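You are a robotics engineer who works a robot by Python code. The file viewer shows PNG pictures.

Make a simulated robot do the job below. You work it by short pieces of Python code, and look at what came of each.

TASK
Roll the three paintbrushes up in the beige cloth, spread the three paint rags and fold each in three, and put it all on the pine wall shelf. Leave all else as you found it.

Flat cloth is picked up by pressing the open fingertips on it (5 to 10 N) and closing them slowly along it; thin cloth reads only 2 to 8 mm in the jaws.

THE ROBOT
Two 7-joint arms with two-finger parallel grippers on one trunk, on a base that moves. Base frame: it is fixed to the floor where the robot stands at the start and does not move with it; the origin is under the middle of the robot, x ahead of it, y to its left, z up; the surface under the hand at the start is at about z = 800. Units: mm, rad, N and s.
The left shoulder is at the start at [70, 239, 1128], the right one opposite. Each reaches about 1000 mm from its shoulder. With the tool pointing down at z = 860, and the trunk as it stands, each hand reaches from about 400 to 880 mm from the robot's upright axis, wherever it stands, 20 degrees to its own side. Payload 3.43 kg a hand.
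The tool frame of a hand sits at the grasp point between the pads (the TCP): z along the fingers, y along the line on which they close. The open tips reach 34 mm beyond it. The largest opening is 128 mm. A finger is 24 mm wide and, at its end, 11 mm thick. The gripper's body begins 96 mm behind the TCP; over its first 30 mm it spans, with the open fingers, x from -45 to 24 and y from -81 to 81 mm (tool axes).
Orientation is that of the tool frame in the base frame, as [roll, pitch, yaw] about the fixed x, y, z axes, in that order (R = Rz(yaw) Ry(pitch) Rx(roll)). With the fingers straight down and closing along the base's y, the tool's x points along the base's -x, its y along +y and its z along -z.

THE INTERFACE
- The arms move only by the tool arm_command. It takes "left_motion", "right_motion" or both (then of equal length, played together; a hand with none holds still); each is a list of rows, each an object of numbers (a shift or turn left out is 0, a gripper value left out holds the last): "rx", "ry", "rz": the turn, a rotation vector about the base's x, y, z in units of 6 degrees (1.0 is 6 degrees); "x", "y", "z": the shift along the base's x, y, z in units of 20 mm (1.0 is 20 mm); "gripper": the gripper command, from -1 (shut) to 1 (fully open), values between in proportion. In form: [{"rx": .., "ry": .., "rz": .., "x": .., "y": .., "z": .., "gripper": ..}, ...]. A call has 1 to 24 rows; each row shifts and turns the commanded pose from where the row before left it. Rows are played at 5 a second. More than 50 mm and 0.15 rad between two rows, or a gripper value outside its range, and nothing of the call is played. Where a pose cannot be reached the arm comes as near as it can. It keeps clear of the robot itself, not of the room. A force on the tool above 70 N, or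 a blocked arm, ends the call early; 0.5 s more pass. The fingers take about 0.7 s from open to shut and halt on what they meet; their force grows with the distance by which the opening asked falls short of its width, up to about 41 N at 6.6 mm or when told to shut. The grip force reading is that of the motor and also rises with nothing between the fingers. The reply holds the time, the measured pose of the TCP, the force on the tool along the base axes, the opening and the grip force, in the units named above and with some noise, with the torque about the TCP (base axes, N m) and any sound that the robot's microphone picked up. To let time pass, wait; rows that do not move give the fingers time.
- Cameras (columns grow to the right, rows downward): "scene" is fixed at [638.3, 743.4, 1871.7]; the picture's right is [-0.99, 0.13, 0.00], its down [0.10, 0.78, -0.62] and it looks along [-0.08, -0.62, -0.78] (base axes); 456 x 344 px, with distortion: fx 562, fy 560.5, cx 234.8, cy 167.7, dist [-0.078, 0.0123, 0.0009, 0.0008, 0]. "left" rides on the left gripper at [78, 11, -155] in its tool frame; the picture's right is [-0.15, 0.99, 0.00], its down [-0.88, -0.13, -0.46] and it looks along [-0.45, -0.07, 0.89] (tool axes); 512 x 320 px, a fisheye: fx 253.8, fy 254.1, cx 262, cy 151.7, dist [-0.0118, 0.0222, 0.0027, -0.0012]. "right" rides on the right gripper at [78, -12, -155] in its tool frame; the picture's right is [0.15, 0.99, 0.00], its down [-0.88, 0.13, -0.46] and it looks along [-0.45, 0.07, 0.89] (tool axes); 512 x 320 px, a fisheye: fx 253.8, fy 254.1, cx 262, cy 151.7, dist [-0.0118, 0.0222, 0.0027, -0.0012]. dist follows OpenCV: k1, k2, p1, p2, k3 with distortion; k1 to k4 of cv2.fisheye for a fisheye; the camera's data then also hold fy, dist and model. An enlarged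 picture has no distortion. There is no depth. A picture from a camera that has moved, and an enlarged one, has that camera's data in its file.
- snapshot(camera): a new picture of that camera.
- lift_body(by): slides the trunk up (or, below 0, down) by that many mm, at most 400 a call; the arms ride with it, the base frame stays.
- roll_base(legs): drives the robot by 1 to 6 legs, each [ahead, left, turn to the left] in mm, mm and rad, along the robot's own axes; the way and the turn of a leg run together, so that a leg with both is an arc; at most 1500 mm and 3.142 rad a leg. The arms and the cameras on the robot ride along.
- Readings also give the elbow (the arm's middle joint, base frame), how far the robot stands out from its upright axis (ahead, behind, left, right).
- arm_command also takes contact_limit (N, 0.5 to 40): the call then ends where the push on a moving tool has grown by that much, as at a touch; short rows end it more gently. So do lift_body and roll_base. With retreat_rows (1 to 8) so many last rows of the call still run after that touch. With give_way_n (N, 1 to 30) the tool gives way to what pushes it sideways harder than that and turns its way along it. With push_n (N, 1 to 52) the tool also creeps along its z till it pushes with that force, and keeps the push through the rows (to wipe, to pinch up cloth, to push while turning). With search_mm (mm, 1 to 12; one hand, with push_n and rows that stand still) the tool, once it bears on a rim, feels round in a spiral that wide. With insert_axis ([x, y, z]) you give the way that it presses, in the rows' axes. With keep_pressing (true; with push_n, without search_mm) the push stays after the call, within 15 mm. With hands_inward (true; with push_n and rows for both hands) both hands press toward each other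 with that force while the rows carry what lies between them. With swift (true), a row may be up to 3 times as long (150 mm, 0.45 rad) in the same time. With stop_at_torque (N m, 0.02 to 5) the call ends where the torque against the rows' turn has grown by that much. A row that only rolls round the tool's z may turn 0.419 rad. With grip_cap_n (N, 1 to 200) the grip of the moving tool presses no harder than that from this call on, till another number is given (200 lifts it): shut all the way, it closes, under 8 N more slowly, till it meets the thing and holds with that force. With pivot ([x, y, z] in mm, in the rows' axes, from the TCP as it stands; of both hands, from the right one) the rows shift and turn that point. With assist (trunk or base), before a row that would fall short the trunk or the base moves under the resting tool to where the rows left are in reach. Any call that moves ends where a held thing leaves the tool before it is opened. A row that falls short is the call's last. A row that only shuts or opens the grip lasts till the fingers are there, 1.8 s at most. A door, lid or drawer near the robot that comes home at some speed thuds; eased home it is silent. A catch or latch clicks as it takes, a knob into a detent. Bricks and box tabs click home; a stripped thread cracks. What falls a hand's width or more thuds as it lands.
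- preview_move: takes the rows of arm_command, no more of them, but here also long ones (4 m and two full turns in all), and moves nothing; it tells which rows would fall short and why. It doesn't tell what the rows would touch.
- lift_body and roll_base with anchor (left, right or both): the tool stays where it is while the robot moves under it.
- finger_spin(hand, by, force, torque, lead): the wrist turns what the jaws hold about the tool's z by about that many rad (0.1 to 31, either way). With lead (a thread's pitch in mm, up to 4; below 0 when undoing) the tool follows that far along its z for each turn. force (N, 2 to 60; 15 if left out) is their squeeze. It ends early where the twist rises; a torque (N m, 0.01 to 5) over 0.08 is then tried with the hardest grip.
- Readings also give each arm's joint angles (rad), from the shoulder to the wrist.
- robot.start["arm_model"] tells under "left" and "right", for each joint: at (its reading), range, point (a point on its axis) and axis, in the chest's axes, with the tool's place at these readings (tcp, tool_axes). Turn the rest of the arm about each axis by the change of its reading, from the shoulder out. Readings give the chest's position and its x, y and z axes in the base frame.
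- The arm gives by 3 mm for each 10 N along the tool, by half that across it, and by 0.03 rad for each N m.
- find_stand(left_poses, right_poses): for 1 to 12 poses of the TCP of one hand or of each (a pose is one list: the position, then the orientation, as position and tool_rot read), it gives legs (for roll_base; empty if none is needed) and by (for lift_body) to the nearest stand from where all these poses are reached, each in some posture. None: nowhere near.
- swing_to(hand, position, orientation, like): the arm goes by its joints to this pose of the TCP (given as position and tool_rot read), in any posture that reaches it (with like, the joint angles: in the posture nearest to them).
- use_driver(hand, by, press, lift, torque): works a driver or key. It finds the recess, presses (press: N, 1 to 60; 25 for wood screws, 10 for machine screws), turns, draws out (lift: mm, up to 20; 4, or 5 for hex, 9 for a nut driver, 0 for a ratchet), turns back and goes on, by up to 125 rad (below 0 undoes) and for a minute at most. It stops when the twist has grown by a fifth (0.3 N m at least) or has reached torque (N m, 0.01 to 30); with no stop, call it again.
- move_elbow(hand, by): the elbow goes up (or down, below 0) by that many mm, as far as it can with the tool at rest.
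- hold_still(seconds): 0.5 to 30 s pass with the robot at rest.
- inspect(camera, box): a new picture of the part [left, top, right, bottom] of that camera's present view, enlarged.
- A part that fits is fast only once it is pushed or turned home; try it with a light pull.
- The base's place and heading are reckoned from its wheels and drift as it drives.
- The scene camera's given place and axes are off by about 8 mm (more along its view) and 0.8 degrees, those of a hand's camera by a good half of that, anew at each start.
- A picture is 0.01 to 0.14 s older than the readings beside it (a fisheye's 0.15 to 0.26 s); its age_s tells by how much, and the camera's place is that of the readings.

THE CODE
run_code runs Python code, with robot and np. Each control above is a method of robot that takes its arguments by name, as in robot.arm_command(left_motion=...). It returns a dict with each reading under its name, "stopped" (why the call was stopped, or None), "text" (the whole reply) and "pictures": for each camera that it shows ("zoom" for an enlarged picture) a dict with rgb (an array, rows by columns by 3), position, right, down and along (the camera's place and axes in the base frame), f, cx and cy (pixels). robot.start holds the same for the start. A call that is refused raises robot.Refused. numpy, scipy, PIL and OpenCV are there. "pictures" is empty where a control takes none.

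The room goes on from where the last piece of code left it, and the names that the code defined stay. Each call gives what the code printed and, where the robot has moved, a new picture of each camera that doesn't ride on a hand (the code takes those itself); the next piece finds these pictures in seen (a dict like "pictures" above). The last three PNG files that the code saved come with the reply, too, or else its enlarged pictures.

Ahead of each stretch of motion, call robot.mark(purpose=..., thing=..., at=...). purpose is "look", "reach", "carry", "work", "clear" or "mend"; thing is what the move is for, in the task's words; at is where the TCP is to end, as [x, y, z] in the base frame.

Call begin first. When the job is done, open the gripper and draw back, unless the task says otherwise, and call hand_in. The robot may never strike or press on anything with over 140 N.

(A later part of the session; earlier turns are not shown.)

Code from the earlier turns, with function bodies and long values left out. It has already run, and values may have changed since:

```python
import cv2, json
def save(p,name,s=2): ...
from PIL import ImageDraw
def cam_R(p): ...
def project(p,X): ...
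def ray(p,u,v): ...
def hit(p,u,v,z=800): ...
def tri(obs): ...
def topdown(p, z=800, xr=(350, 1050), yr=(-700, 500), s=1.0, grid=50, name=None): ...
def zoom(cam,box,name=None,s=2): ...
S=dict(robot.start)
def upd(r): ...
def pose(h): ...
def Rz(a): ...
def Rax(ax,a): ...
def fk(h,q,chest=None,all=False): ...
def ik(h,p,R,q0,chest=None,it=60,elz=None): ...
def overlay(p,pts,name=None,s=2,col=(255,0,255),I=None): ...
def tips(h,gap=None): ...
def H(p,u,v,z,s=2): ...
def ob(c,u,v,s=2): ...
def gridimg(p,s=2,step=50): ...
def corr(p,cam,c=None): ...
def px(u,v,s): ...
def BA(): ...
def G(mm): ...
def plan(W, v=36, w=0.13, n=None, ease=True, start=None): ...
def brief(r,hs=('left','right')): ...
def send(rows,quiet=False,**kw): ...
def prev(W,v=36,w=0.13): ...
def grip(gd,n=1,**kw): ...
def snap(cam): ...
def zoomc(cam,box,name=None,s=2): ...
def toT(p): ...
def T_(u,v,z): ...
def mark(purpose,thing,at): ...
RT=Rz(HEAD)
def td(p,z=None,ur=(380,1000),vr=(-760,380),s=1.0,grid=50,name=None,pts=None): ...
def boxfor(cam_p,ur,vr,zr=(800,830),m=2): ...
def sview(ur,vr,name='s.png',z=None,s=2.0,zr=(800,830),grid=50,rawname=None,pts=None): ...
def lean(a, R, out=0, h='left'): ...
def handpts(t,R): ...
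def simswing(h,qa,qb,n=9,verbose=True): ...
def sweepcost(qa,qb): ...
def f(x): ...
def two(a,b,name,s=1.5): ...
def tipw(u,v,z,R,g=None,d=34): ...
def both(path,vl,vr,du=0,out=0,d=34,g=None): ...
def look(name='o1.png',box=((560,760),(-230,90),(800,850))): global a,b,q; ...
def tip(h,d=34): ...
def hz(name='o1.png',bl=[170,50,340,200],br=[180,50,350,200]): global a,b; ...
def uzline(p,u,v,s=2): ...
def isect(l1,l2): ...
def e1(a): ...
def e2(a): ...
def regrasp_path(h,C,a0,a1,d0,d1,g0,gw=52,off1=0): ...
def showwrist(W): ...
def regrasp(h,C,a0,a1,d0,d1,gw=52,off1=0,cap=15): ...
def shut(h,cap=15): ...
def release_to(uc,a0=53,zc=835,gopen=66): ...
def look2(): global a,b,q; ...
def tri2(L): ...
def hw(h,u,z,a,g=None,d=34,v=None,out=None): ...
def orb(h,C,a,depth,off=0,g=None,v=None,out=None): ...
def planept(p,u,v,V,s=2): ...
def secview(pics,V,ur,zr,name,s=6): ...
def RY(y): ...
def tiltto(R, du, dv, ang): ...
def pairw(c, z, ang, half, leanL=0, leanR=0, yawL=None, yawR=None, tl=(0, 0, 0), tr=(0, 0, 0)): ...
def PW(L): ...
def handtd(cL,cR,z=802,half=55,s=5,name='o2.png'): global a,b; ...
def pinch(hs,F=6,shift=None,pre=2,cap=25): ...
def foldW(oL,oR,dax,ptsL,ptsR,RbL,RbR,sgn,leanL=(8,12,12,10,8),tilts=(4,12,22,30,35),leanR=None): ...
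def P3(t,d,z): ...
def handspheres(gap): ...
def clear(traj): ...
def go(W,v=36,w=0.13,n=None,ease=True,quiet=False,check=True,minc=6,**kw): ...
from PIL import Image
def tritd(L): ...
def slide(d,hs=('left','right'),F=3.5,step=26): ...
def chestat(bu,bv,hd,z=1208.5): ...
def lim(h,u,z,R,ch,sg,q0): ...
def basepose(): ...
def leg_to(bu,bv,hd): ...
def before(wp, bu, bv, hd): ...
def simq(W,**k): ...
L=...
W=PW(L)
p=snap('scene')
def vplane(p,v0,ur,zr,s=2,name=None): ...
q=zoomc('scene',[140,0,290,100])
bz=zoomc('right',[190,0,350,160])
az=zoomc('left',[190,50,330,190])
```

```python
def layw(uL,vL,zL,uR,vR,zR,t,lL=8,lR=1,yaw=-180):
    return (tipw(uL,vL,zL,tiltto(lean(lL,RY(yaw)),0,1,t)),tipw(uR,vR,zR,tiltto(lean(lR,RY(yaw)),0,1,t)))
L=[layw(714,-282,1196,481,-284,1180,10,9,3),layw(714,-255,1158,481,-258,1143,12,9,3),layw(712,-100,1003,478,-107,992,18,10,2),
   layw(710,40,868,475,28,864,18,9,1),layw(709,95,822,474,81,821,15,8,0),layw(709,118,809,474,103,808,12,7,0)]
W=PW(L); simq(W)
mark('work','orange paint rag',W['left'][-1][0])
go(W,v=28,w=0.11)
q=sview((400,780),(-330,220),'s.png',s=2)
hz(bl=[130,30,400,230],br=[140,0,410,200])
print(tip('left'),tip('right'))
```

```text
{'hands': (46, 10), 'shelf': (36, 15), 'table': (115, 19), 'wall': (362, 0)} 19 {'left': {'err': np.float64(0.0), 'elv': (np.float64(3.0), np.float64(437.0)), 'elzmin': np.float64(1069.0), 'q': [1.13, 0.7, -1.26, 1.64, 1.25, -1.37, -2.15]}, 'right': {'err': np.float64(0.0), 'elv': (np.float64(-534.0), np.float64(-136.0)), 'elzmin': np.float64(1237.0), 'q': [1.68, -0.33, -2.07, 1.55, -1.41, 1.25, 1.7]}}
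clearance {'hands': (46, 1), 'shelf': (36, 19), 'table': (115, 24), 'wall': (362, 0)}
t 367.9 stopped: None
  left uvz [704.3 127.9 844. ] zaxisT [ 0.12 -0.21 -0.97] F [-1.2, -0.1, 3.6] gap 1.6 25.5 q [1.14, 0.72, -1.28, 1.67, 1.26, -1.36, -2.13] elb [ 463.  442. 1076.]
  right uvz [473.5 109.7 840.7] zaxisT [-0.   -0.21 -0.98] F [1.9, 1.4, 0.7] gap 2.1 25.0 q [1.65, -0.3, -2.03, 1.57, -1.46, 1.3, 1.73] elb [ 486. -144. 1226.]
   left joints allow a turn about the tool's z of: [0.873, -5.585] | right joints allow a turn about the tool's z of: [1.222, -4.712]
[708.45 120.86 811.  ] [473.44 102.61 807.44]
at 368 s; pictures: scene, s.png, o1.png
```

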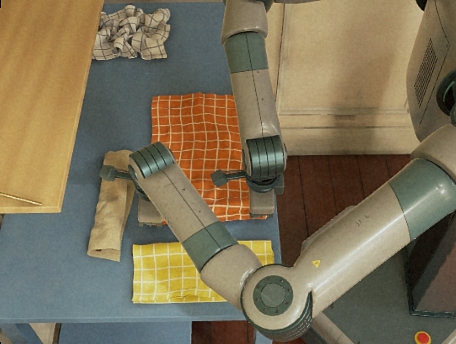

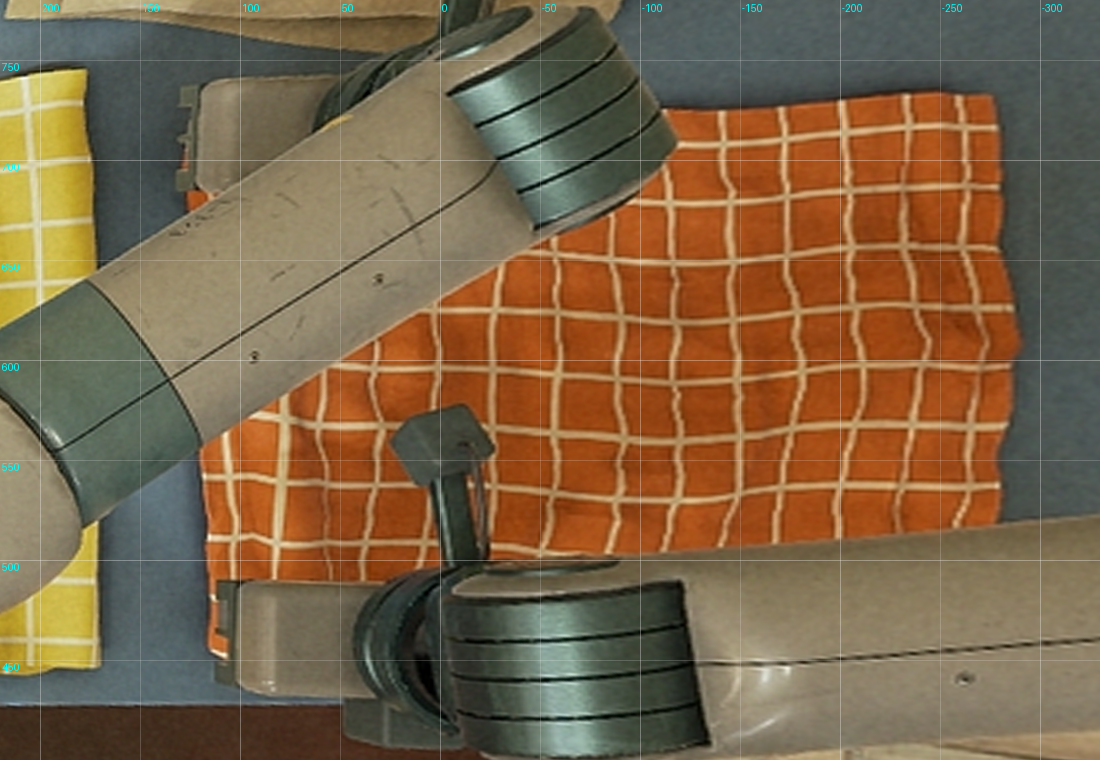

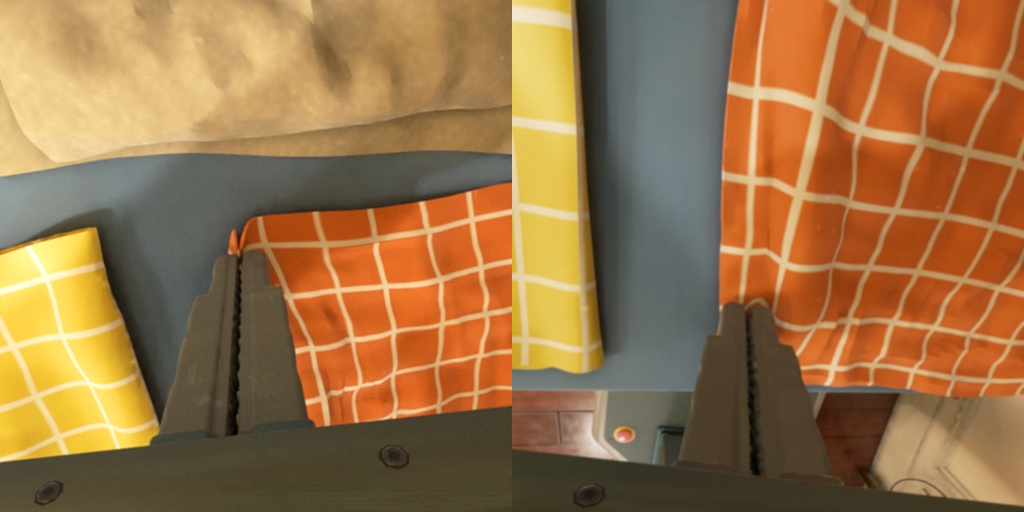

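```python
RLu=lean(4,RY(-180)); RRu=RY(-180)
W={'left':[tipw(709,121,805,tiltto(RLu,0,1,4),0),tipw(709,126,803.5,RLu,14),tipw(709,133,803.5,RLu,34),tipw(707,134,826,RLu,34)],
   'right':[tipw(473.5,104,803.5,tiltto(RRu,0,1,4),0),tipw(473.5,110,802.3,RRu,14),tipw(473.5,120,802.3,RRu,38),tipw(470,122,826,RRu,38)]}
mark('clear','orange paint rag',W['left'][-1][0])
go(W,v=10,w=0.08,grip_cap_n=200)
handtd((690,115),(490,105),half=65,s=4.5)
hz(bl=[130,30,400,230],br=[140,0,410,200])
q=sview((400,780),(-330,220),'s.png',s=2)
print(tip('left'),tip('right'))
```

```text
clearance {'hands': (56, 1), 'shelf': (34, 8), 'table': (117, 0), 'wall': (739, 3)}
t 370.8 stopped: None
  left uvz [705.  132.2 857.8] zaxisT [ 0.07 -0.   -1.  ] F [-0.2, 0.5, 0.3] gap 34.3 0.2 q [1.24, 0.63, -1.35, 1.61, 1.24, -1.56, -2.09] elb [ 489.  409. 1096.]
  right uvz [470.3 121.8 859.5] zaxisT [ 0.  0. -1.] F [0.9, 0.5, 0.1] gap 38.2 0.0 q [1.66, -0.19, -1.96, 1.71, -1.54, 1.16, 1.78] elb [ 496. -188. 1232.]
   left joints allow a turn about the tool's z of: [0.873, -5.411] | right joints allow a turn about the tool's z of: [1.222, -4.712]
[707.25 132.11 823.87] [470.36 121.86 825.5 ]
at 371 s; pictures: scene, o2.png, o1.png, s.png
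```

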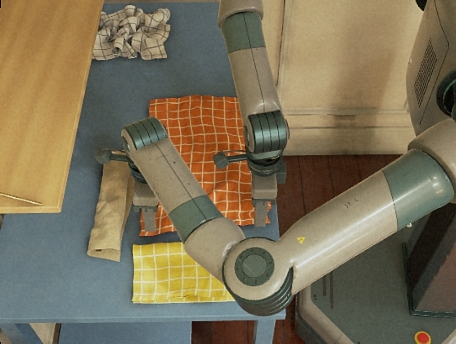

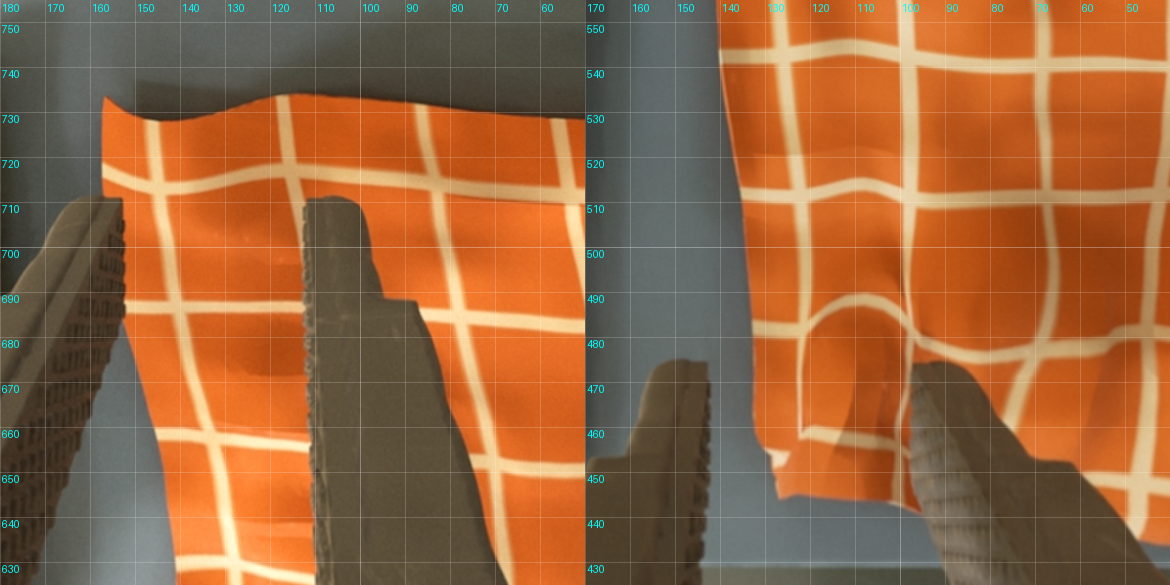

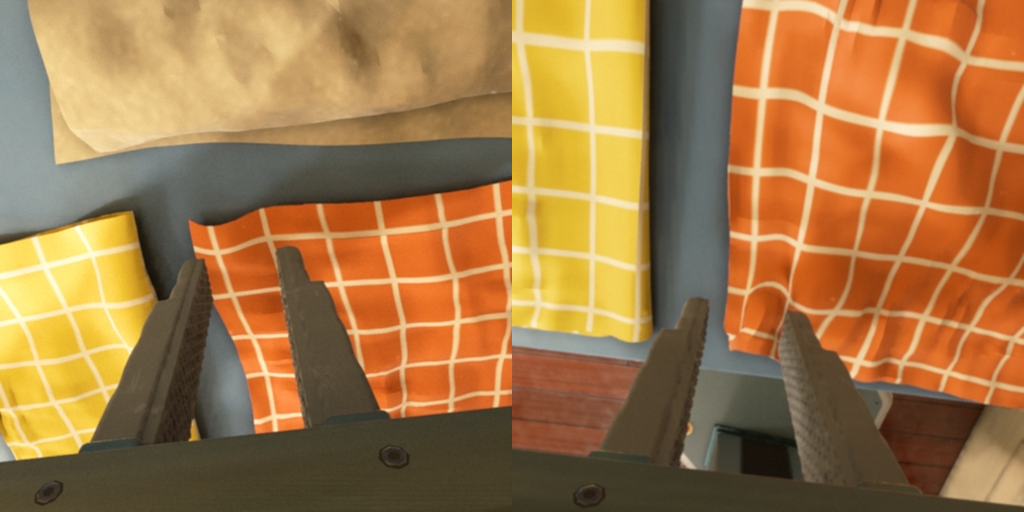

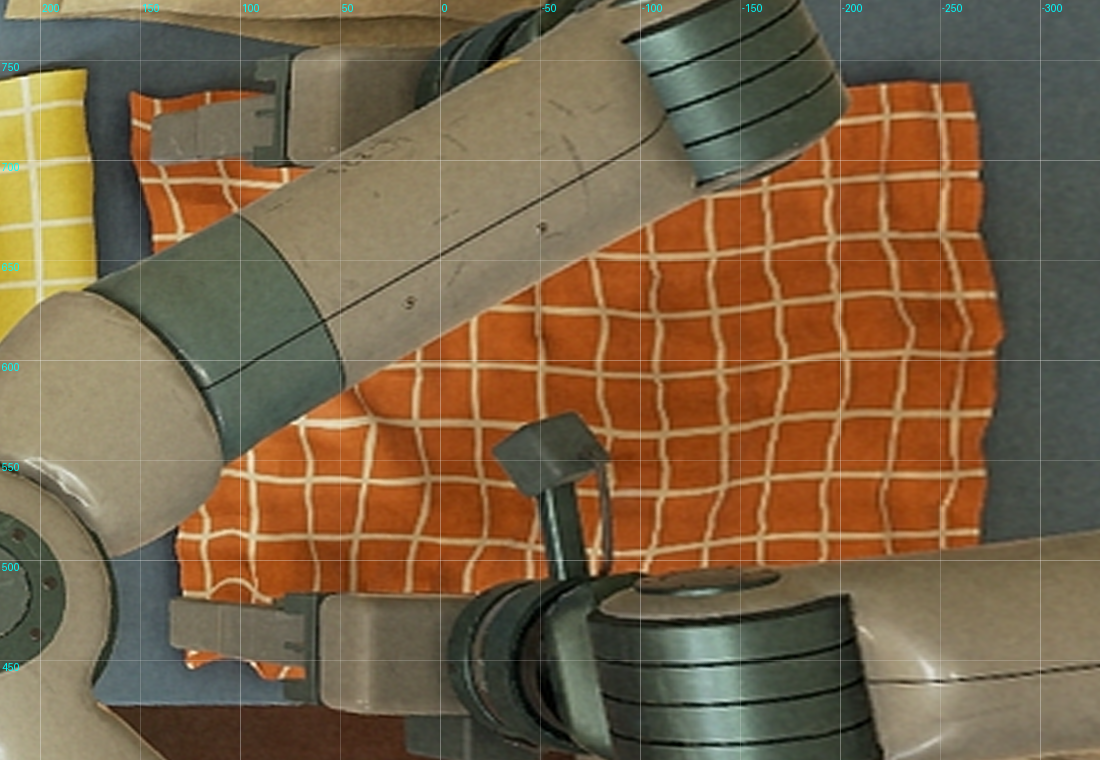

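```python
RLp=tiltto(lean(4,RY(-177)),0,1,0.5); RRp=RY(-180)
W={'left':[tipw(710,142.5,820,RLp,31),tipw(711,142,806,RLp,31)],'right':[tipw(467,113,820,RRp,36),tipw(467,112,804,RRp,36)]}
mark('reach','orange paint rag',W['left'][-1][0])
go(W,v=12)
hz('o2.png')
r=pinch(['left','right'],F=7,pre=3)
print(tip('left'),tip('right'))
hz()
q=sview((400,780),(-330,220),'s.png',s=2)
```

```text
clearance {'hands': (68, 1), 'shelf': (34, 0), 'table': (130, 4), 'wall': (739, 3)}
t 372.0 stopped: None
  left uvz [708.6 141.5 839.8] zaxisT [ 0.07 -0.   -1.  ] F [-0.2, 0.2, 0.8] gap 31.5 0.1 q [1.21, 0.64, -1.35, 1.59, 1.22, -1.54, -2.07] elb [ 486.  411. 1087.]
  right uvz [466.7 112.8 838.7] zaxisT [ 0. -0. -1.] F [0.8, 0.5, 1.0] gap 35.1 0.2 q [1.63, -0.18, -1.99, 1.72, -1.58, 1.14, 1.79] elb [ 497. -193. 1219.]
   left joints allow a turn about the tool's z of: [0.873, -5.411] | right joints allow a turn about the tool's z of: [1.222, -4.712]
t 375.7 stopped: None
  left uvz [709.2 141.3 836.5] zaxisT [ 0.07 -0.01 -1.  ] F [-1.0, 0.2, 7.1] gap 2.6 25.6 q [1.2, 0.64, -1.35, 1.58, 1.22, -1.52, -2.08] elb [ 485.  411. 1085.]
  right uvz [466.5 112.4 835.2] zaxisT [-0. -0. -1.] F [1.3, 0.5, 8.0] gap 2.6 24.7 q [1.62, -0.18, -2.0, 1.71, -1.58, 1.14, 1.78] elb [ 497. -193. 1216.]
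   left joints allow a turn about the tool's z of: [0.873, -5.411] | right joints allow a turn about the tool's z of: [1.222, -4.712]
[711.62 140.96 802.59] [466.35 112.36 801.2 ]
at 376 s; pictures: scene, o2.png, o1.png, s.png
```

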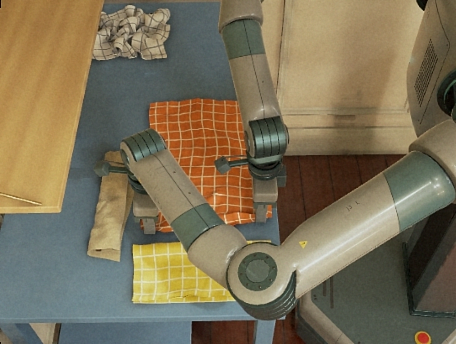

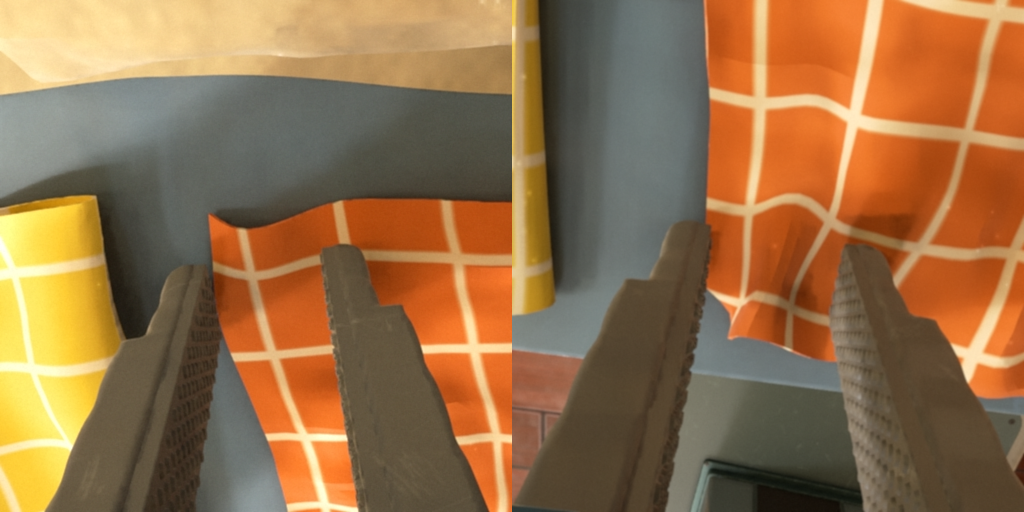

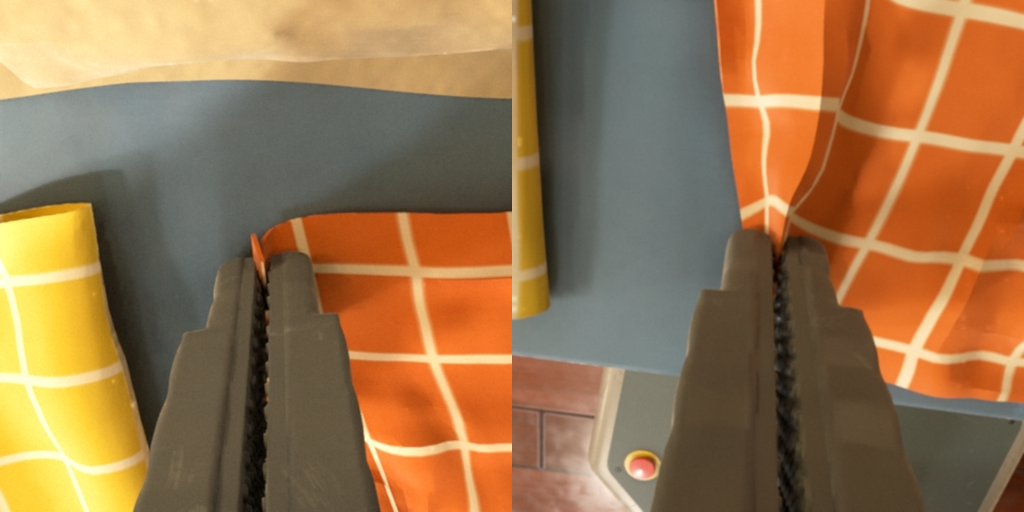

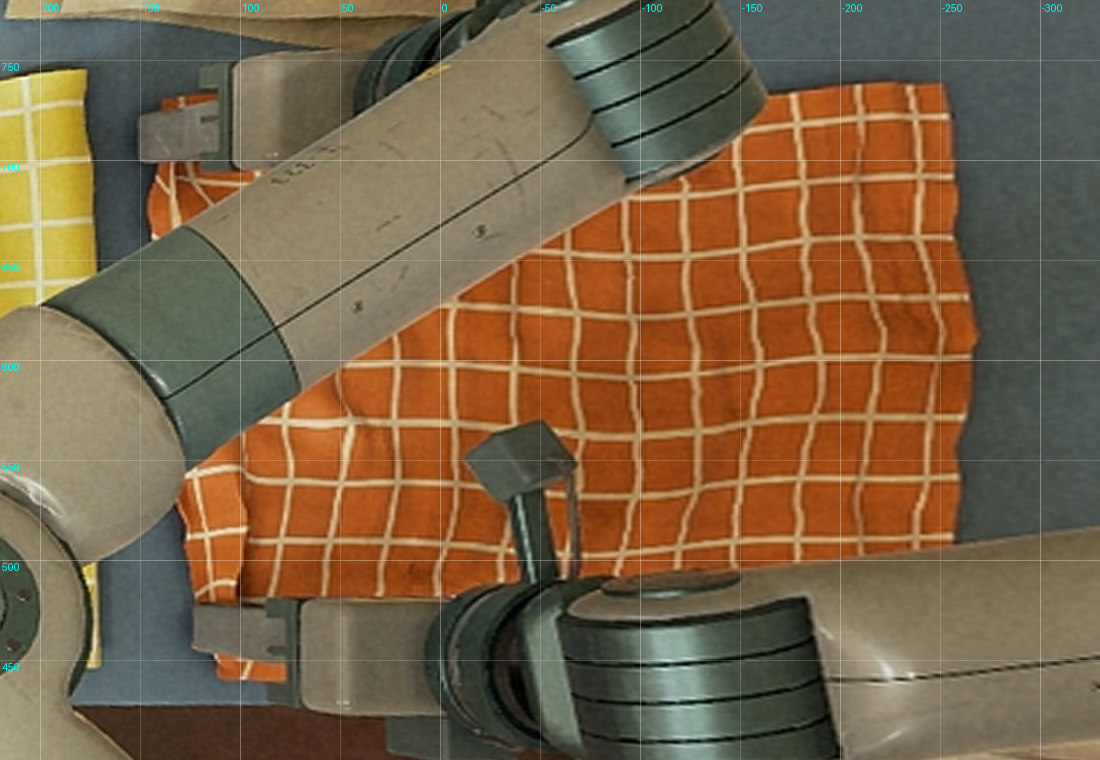

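```python
def fold(eL,eR,yawL,yawR,zend=(816,816),tl=(2,8,16,26,33,35),ln=(6,10,12,11,9,8),lnR=(0,)*6):
    sL=tip('left')[:2]; sR=tip('right')[:2]; W={'left':[],'right':[]}
    for h,s0,e,yaw,ze,lns in (('left',sL,np.array(eL,float),yawL,zend[0],ln),('right',sR,np.array(eR,float),yawR,zend[1],lnR)):
        o=(s0+e)/2; d=(e-s0)/2; r=np.linalg.norm(d)
        for (s_,z_),t_,l_ in zip([(-.92,802+.29*r),(-.56,802+.75*r),(0,802+.93*r),(.56,802+.73*r),(.88,806+.33*r),(1,ze)],tl,lns):
            p=o+s_*d; W[h].append(tipw(*p,z_,tiltto(lean(l_,RY(yaw)),*(d/r),t_)))
    return W
W=fold((711,-72),(467,-59),-180,-180); simq(W)
mark('work','orange paint rag',W['left'][-1][0])
go(W,v=24,w=0.1)
print(tip('left'),tip('right'))
q=sview((400,780),(-330,220),'s.png',s=2)
hz(bl=[130,30,400,230],br=[140,0,410,200])
```

```text
{'hands': (46, 6), 'shelf': (29, 2), 'table': (75, 11), 'wall': (426, 11)} 11 {'left': {'err': np.float64(0.0), 'elv': (np.float64(60.0), np.float64(410.0)), 'elzmin': np.float64(1083.0), 'q': [1.33, -0.21, -1.67, 0.8, 1.04, -1.86, -2.07]}, 'right': {'err': np.float64(0.0), 'elv': (np.float64(-522.0), np.float64(-192.0)), 'elzmin': np.float64(1163.0), 'q': [1.48, 0.64, -1.99, 2.14, -1.8, 0.61, 1.41]}}
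clearance {'hands': (45, 8), 'shelf': (29, 3), 'table': (75, 15), 'wall': (426, 15)}
t 380.1 stopped: None
  left uvz [706.5 -91.  840.1] zaxisT [ 0.14  0.57 -0.81] F [-0.5, 0.2, 4.3] gap 2.6 24.9 q [1.39, -0.2, -1.82, 0.85, 1.2, -1.8, -2.0] elb [ 513.   62. 1126.]
  right uvz [467.4 -78.9 841.3] zaxisT [ 0.    0.57 -0.82] F [-0.1, -0.1, 1.2] gap 2.6 25.1 q [1.48, 0.63, -1.99, 2.15, -1.84, 0.62, 1.46] elb [ 408. -522. 1161.]
   left joints allow a turn about the tool's z of: [0.873, -5.061] | right joints allow a turn about the tool's z of: [1.571, -5.411]
[711.24 -71.63 812.57] [467.49 -59.4  813.44]
at 380 s; pictures: scene, s.png, o1.png
```

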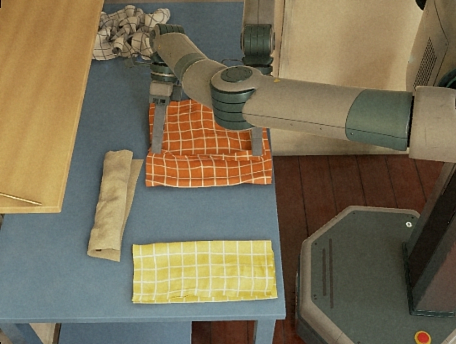

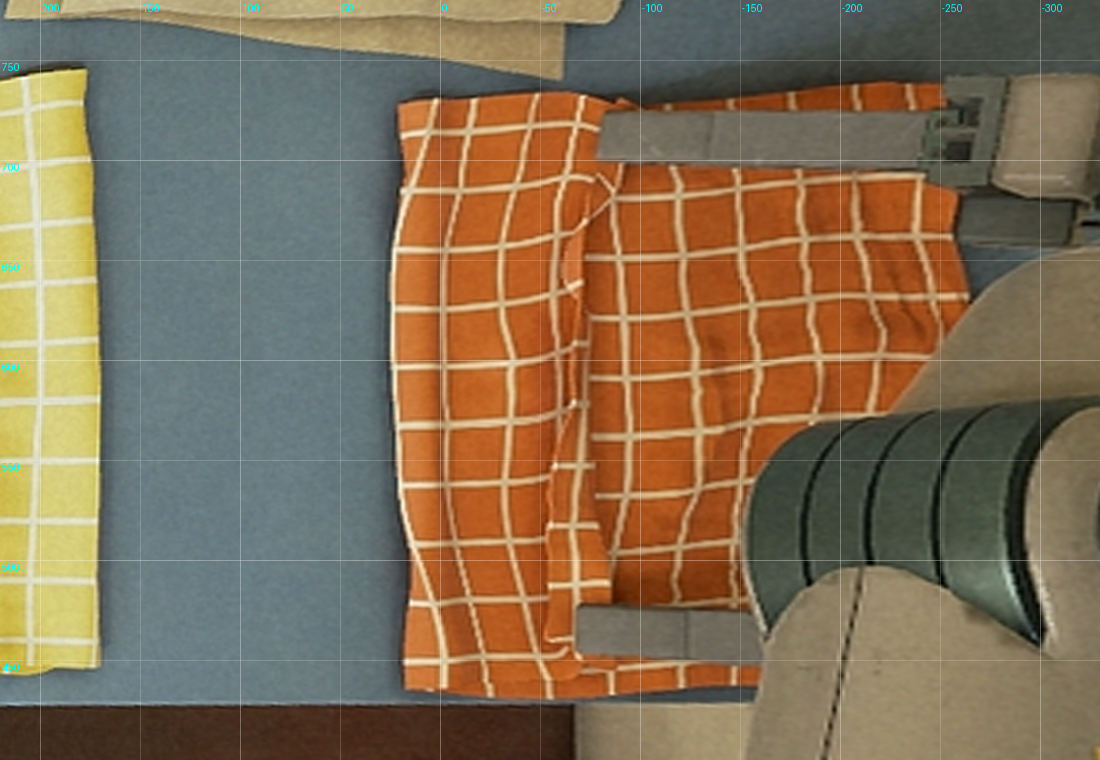

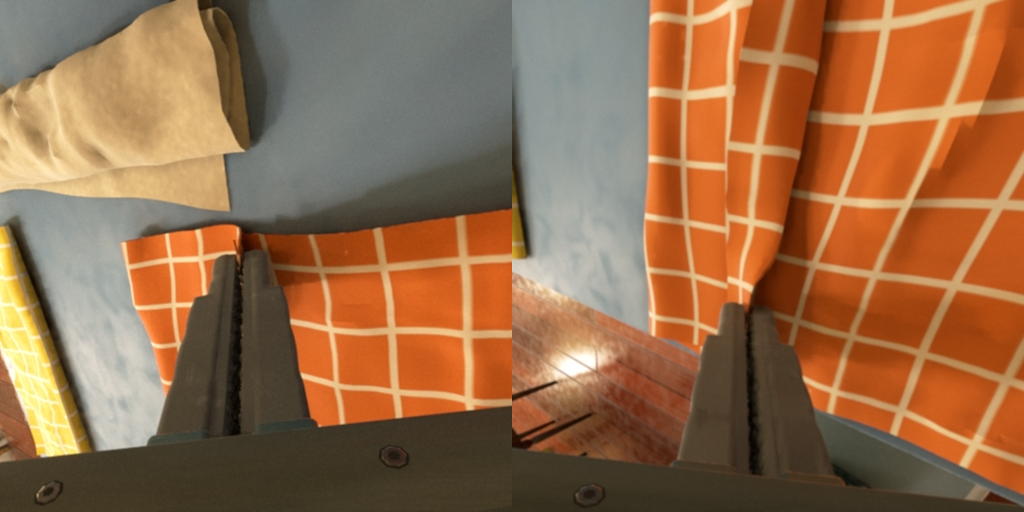

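```python
def RR(t,l=0,yaw=-180,dv=-1): return tiltto(lean(l,RY(yaw)),0,dv,t)
W={'left':[tipw(711,-70,820,RR(28,8),30),tipw(708,-68,814,RR(6,6),38),tipw(708,-74,809.5,RR(0,6),38),tipw(708,-138,808,RR(0,6),38),tipw(711,-175,826,RR(0,6),34),tipw(715,-232,832,RR(0,6),31)],
   'right':[tipw(468,-55,822,RR(28),36),tipw(474,-50,816,RR(6),50),tipw(476,-56,808.5,RR(0),50),tipw(476,-138,807,RR(0),50),tipw(470,-180,826,RR(0),40),tipw(460,-236,832,RR(0),31)]}
simq(W)
mark('work','orange paint rag',W['left'][-1][0])
go(W,v=16,w=0.1,grip_cap_n=200)
print(tip('left'),tip('right'))
q=sview((400,780),(-330,120),'s.png',s=2.4)
handtd((700,-235),(475,-240),half=55,s=5)
hz(bl=[100,30,400,230],br=[100,0,410,200])
```

```text
{'hands': (50, 7), 'shelf': (28, 12), 'table': (71, 0), 'wall': (391, 12)} 12 {'left': {'err': np.float64(0.0), 'elv': (np.float64(56.0), np.float64(230.0)), 'elzmin': np.float64(1114.0), 'q': [1.38, -0.21, -1.54, 0.81, 1.3, -1.45, -2.01]}, 'right': {'err': np.float64(0.0), 'elv': (np.float64(-528.0), np.float64(-361.0)), 'elzmin': np.float64(1160.0), 'q': [1.77, 0.64, -2.18, 2.24, -1.75, 1.09, 1.49]}}
clearance {'hands': (50, 10), 'shelf': (28, 20), 'table': (71, 0), 'wall': (391, 20)}
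t 384.7 stopped: None
  left uvz [ 711.2 -231.9  866.1] zaxisT [ 0.1   0.   -0.99] F [-0.4, 1.3, 0.5] gap 31.7 0.1 q [1.38, -0.2, -1.53, 0.85, 1.28, -1.46, -1.99] elb [ 514.   62. 1132.]
  right uvz [ 459.7 -234.9  865.7] zaxisT [ 0. -0. -1.] F [1.1, 1.4, 0.8] gap 30.7 0.1 q [1.78, 0.64, -2.18, 2.25, -1.76, 1.1, 1.51] elb [ 404. -526. 1265.]
   left joints allow a turn about the tool's z of: [0.873, -5.236] | right joints allow a turn about the tool's z of: [1.571, -4.538]
[ 714.81 -231.76  832.29] [ 459.84 -235.07  831.7 ]
at 385 s; pictures: scene, s.png, o2.png, o1.png
```

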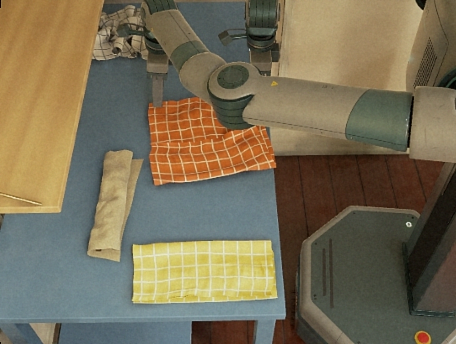

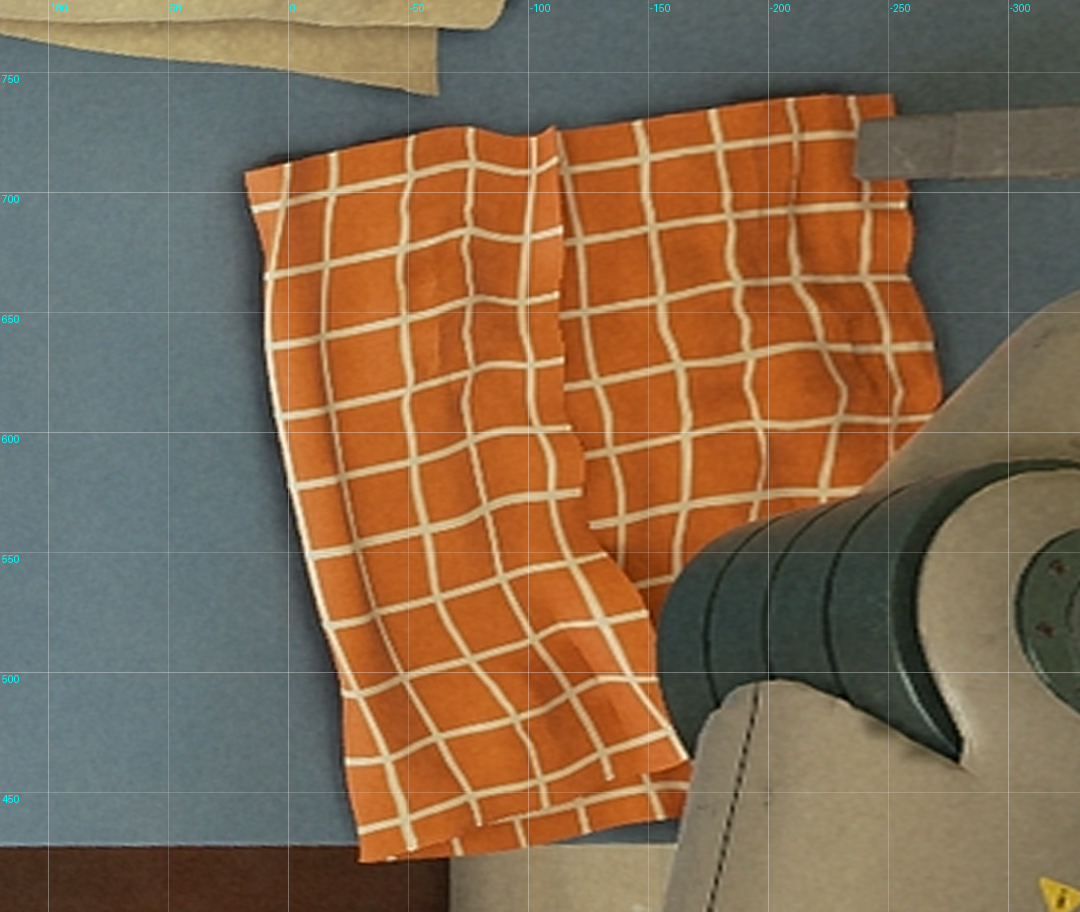

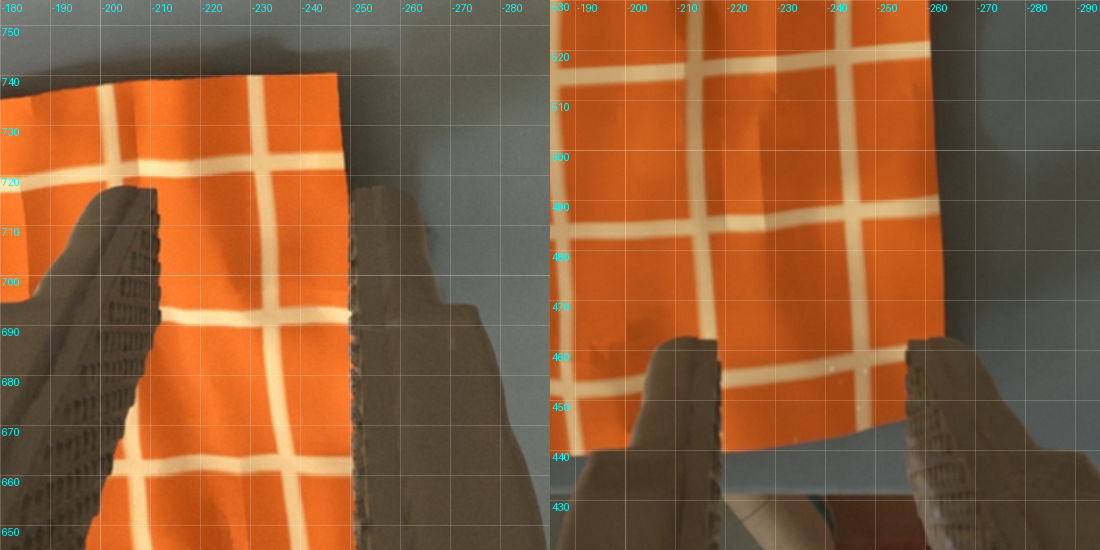

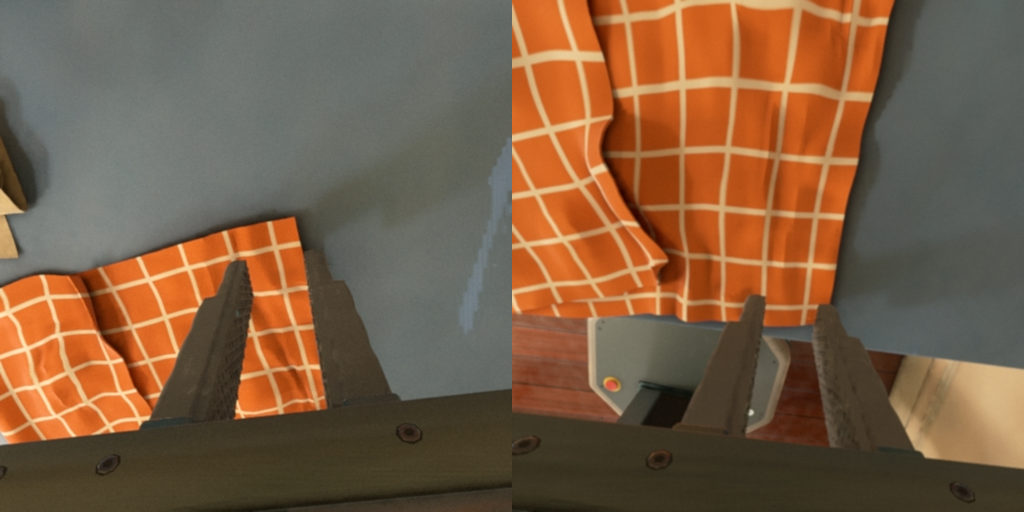

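```python
RLp=RR(0.7,5,-175); RRp=RR(0.7,0,-177.5)
W={'left':[tipw(719,-234,820,RLp,31),tipw(719.5,-234.5,806.5,RLp,31)],'right':[tipw(465,-248.5,820,RRp,31),tipw(466,-249.5,805,RRp,31)]}
mark('reach','orange paint rag',W['left'][-1][0])
go(W,v=14)
hz()
```

```text
clearance {'hands': (72, 1), 'shelf': (28, 0), 'table': (131, 4), 'wall': (374, 3)}
t 386.7 stopped: None
  left uvz [ 715.9 -235.1  841. ] zaxisT [ 0.08  0.02 -1.  ] F [0.0, 0.7, 0.5] gap 31.7 0.0 q [1.35, -0.25, -1.53, 0.71, 1.27, -1.44, -1.98] elb [ 502.   42. 1120.]
  right uvz [ 465.6 -250.3  839.2] zaxisT [-0.    0.02 -1.  ] F [0.7, 1.1, 0.7] gap 30.7 0.0 q [1.73, 0.67, -2.2, 2.21, -1.8, 1.06, 1.41] elb [ 396. -539. 1245.]
   left joints allow a turn about the tool's z of: [1.047, -5.061] | right joints allow a turn about the tool's z of: [1.571, -4.363]
at 387 s; pictures: scene, o1.png
```

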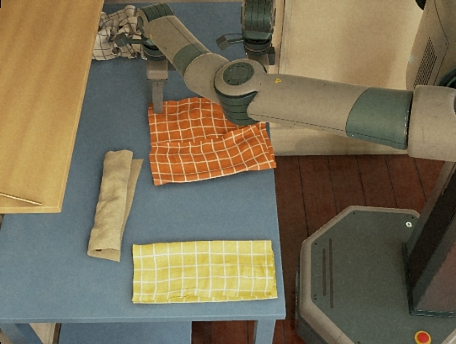

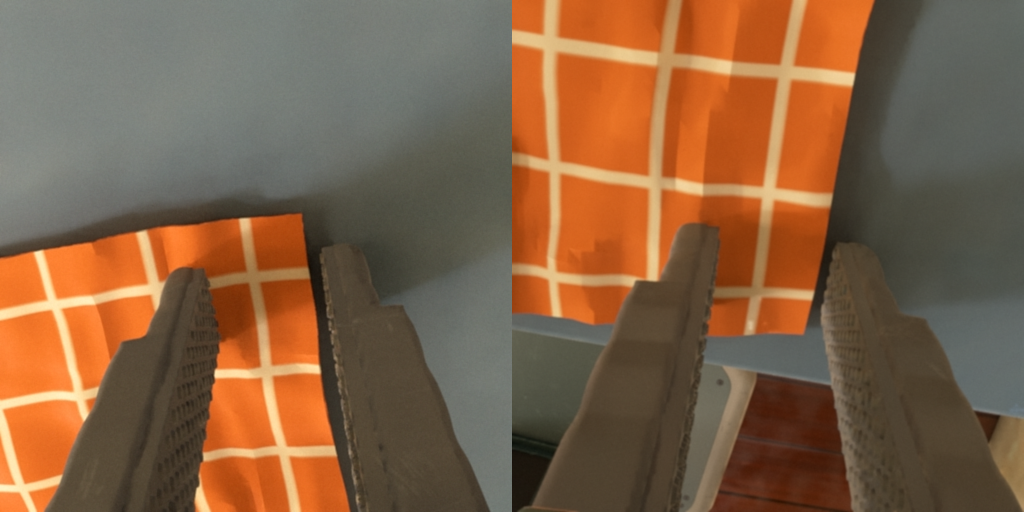

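```python
go({'left':[tipw(719,-232.5,803.5,RR(0.2,5,-175),31)],'right':[tipw(465.7,-248.3,802.7,RR(0.4,0,-177.5),31)]},n=1,quiet=True)
r=pinch(['left','right'],F=8,pre=2)
print(tip('left'),tip('right'))
hz()
q=sview((400,780),(-330,120),'s.png',s=2.4)
```

```text
t 394.9 stopped: None
  left uvz [ 716.1 -232.4  836.5] zaxisT [ 0.09  0.   -1.  ] F [-1.4, 1.7, 7.3] gap 2.6 26.8 q [1.34, -0.23, -1.52, 0.73, 1.26, -1.43, -1.97] elb [ 504.   47. 1115.]
  right uvz [ 465.8 -247.9  835.2] zaxisT [-0.    0.01 -1.  ] F [1.2, 2.0, 7.6] gap 2.6 25.4 q [1.71, 0.66, -2.2, 2.2, -1.81, 1.06, 1.42] elb [ 399. -536. 1241.]
   left joints allow a turn about the tool's z of: [1.047, -5.061] | right joints allow a turn about the tool's z of: [1.571, -4.538]
[ 719.24 -232.34  802.64] [ 465.69 -247.59  801.2 ]
at 395 s; pictures: scene, o1.png, s.png
```

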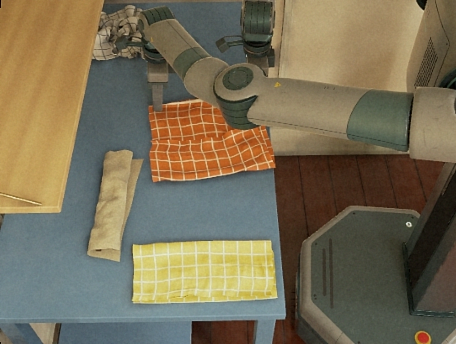

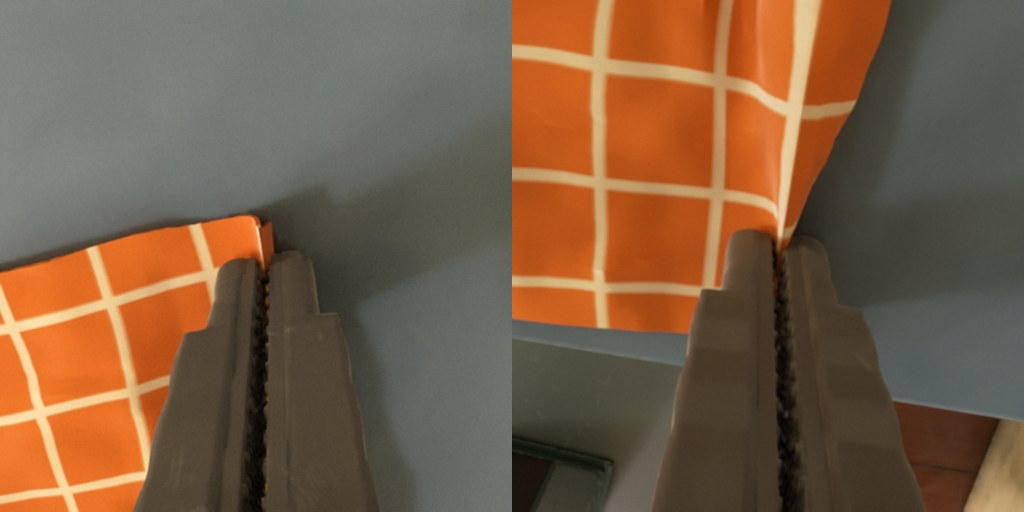

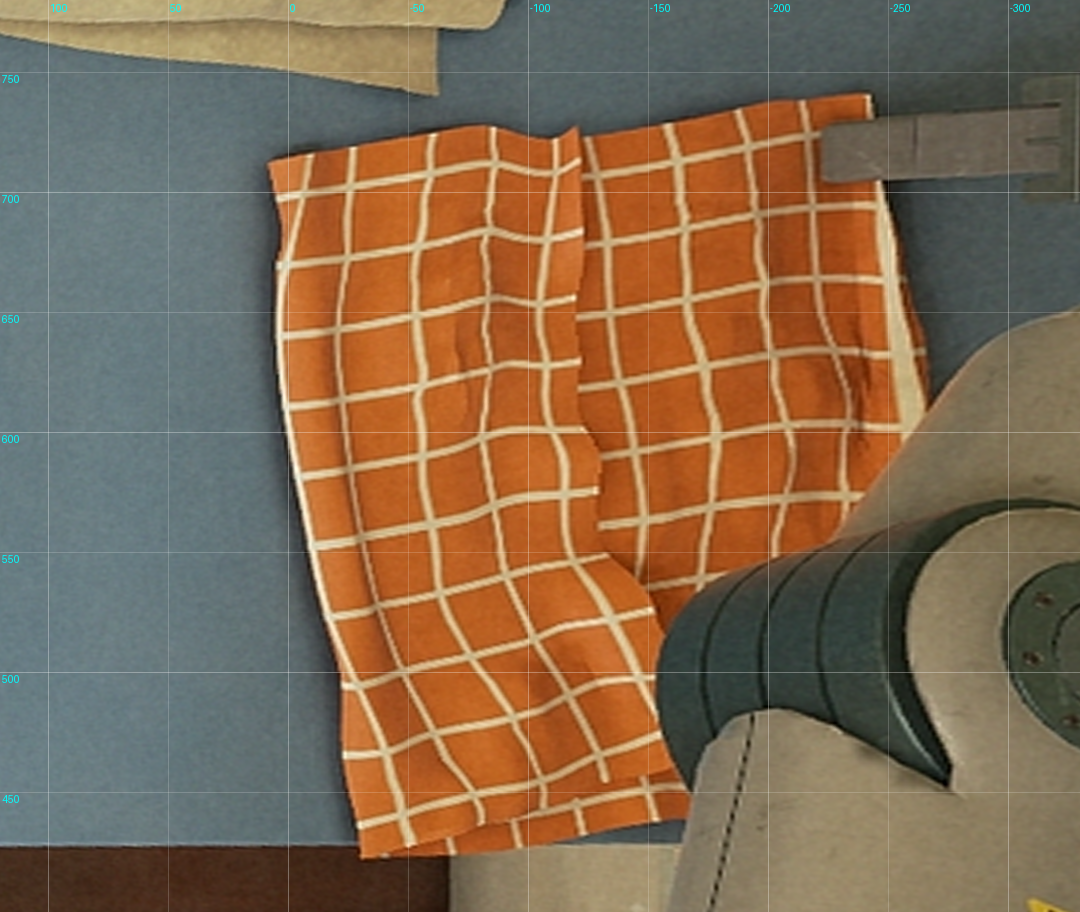

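```python
def fold(eL,eR,yawL,yawR,zend=(819,819),tl=(2,8,16,26,33,35),ln=(6,10,12,11,9,8),lnR=(0,)*6,sL=None,sR=None):
    sL=tip('left')[:2] if sL is None else np.array(sL,float); sR=tip('right')[:2] if sR is None else np.array(sR,float); W={'left':[],'right':[]}
    for h,s0,e,yaw,ze,lns in (('left',sL,np.array(eL,float),yawL,zend[0],ln),('right',sR,np.array(eR,float),yawR,zend[1],lnR)):
        o=(s0+e)/2; d=(e-s0)/2; r=np.linalg.norm(d)
        for (s_,z_),t_,l_ in zip([(-.94,802+.29*r),(-.56,802+.78*r),(0,802+.95*r),(.56,802+.75*r),(.88,808+.33*r),(1,ze)],tl,lns):
            p=o+s_*d; W[h].append(tipw(*p,z_,tiltto(lean(l_,RY(yaw)),*(d/r),t_)))
    return W
W=fold((699,-38),(455,-90),-174,-173,zend=(822,822),sR=(468,-261)); simq(W)
mark('work','orange paint rag',W['left'][-1][0])
go(W,v=22,w=0.1)
print(tip('left'),tip('right'))
q=sview((400,780),(-330,120),'s.png',s=2.4)
hz(bl=[130,30,400,230],br=[140,0,410,200])
```

```text
{'hands': (50, 5), 'shelf': (25, 2), 'table': (79, 10), 'wall': (373, 1)} 10 {'left': {'err': np.float64(0.0), 'elv': (np.float64(40.0), np.float64(405.0)), 'elzmin': np.float64(1049.0), 'q': [1.1, 0.62, -1.33, 1.69, 1.27, -0.94, -1.89]}, 'right': {'err': np.float64(0.0), 'elv': (np.float64(-536.0), np.float64(-199.0)), 'elzmin': np.float64(1240.0), 'q': [1.71, -0.18, -2.19, 1.84, -1.47, 1.51, 1.71]}}
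clearance {'hands': (49, 8), 'shelf': (25, 3), 'table': (79, 15), 'wall': (373, 2)}
t 399.4 stopped: None
  left uvz [692.5 -19.6 846.1] zaxisT [ 0.2  -0.57 -0.8 ] F [-0.2, -0.1, -3.0] gap 2.6 27.3 q [1.09, 0.62, -1.31, 1.7, 1.25, -0.95, -1.88] elb [ 471.  406. 1044.]
  right uvz [453.8 -72.1 846.6] zaxisT [ 0.05 -0.57 -0.82] F [1.1, 2.1, 0.3] gap 2.6 24.9 q [1.7, -0.17, -2.17, 1.86, -1.49, 1.54, 1.74] elb [ 497. -204. 1242.]
   left joints allow a turn about the tool's z of: [1.222, -5.585] | right joints allow a turn about the tool's z of: [1.222, -4.712]
[699.2  -38.91 818.91] [455.36 -91.58 818.79]
at 400 s; pictures: scene, s.png, o1.png
```

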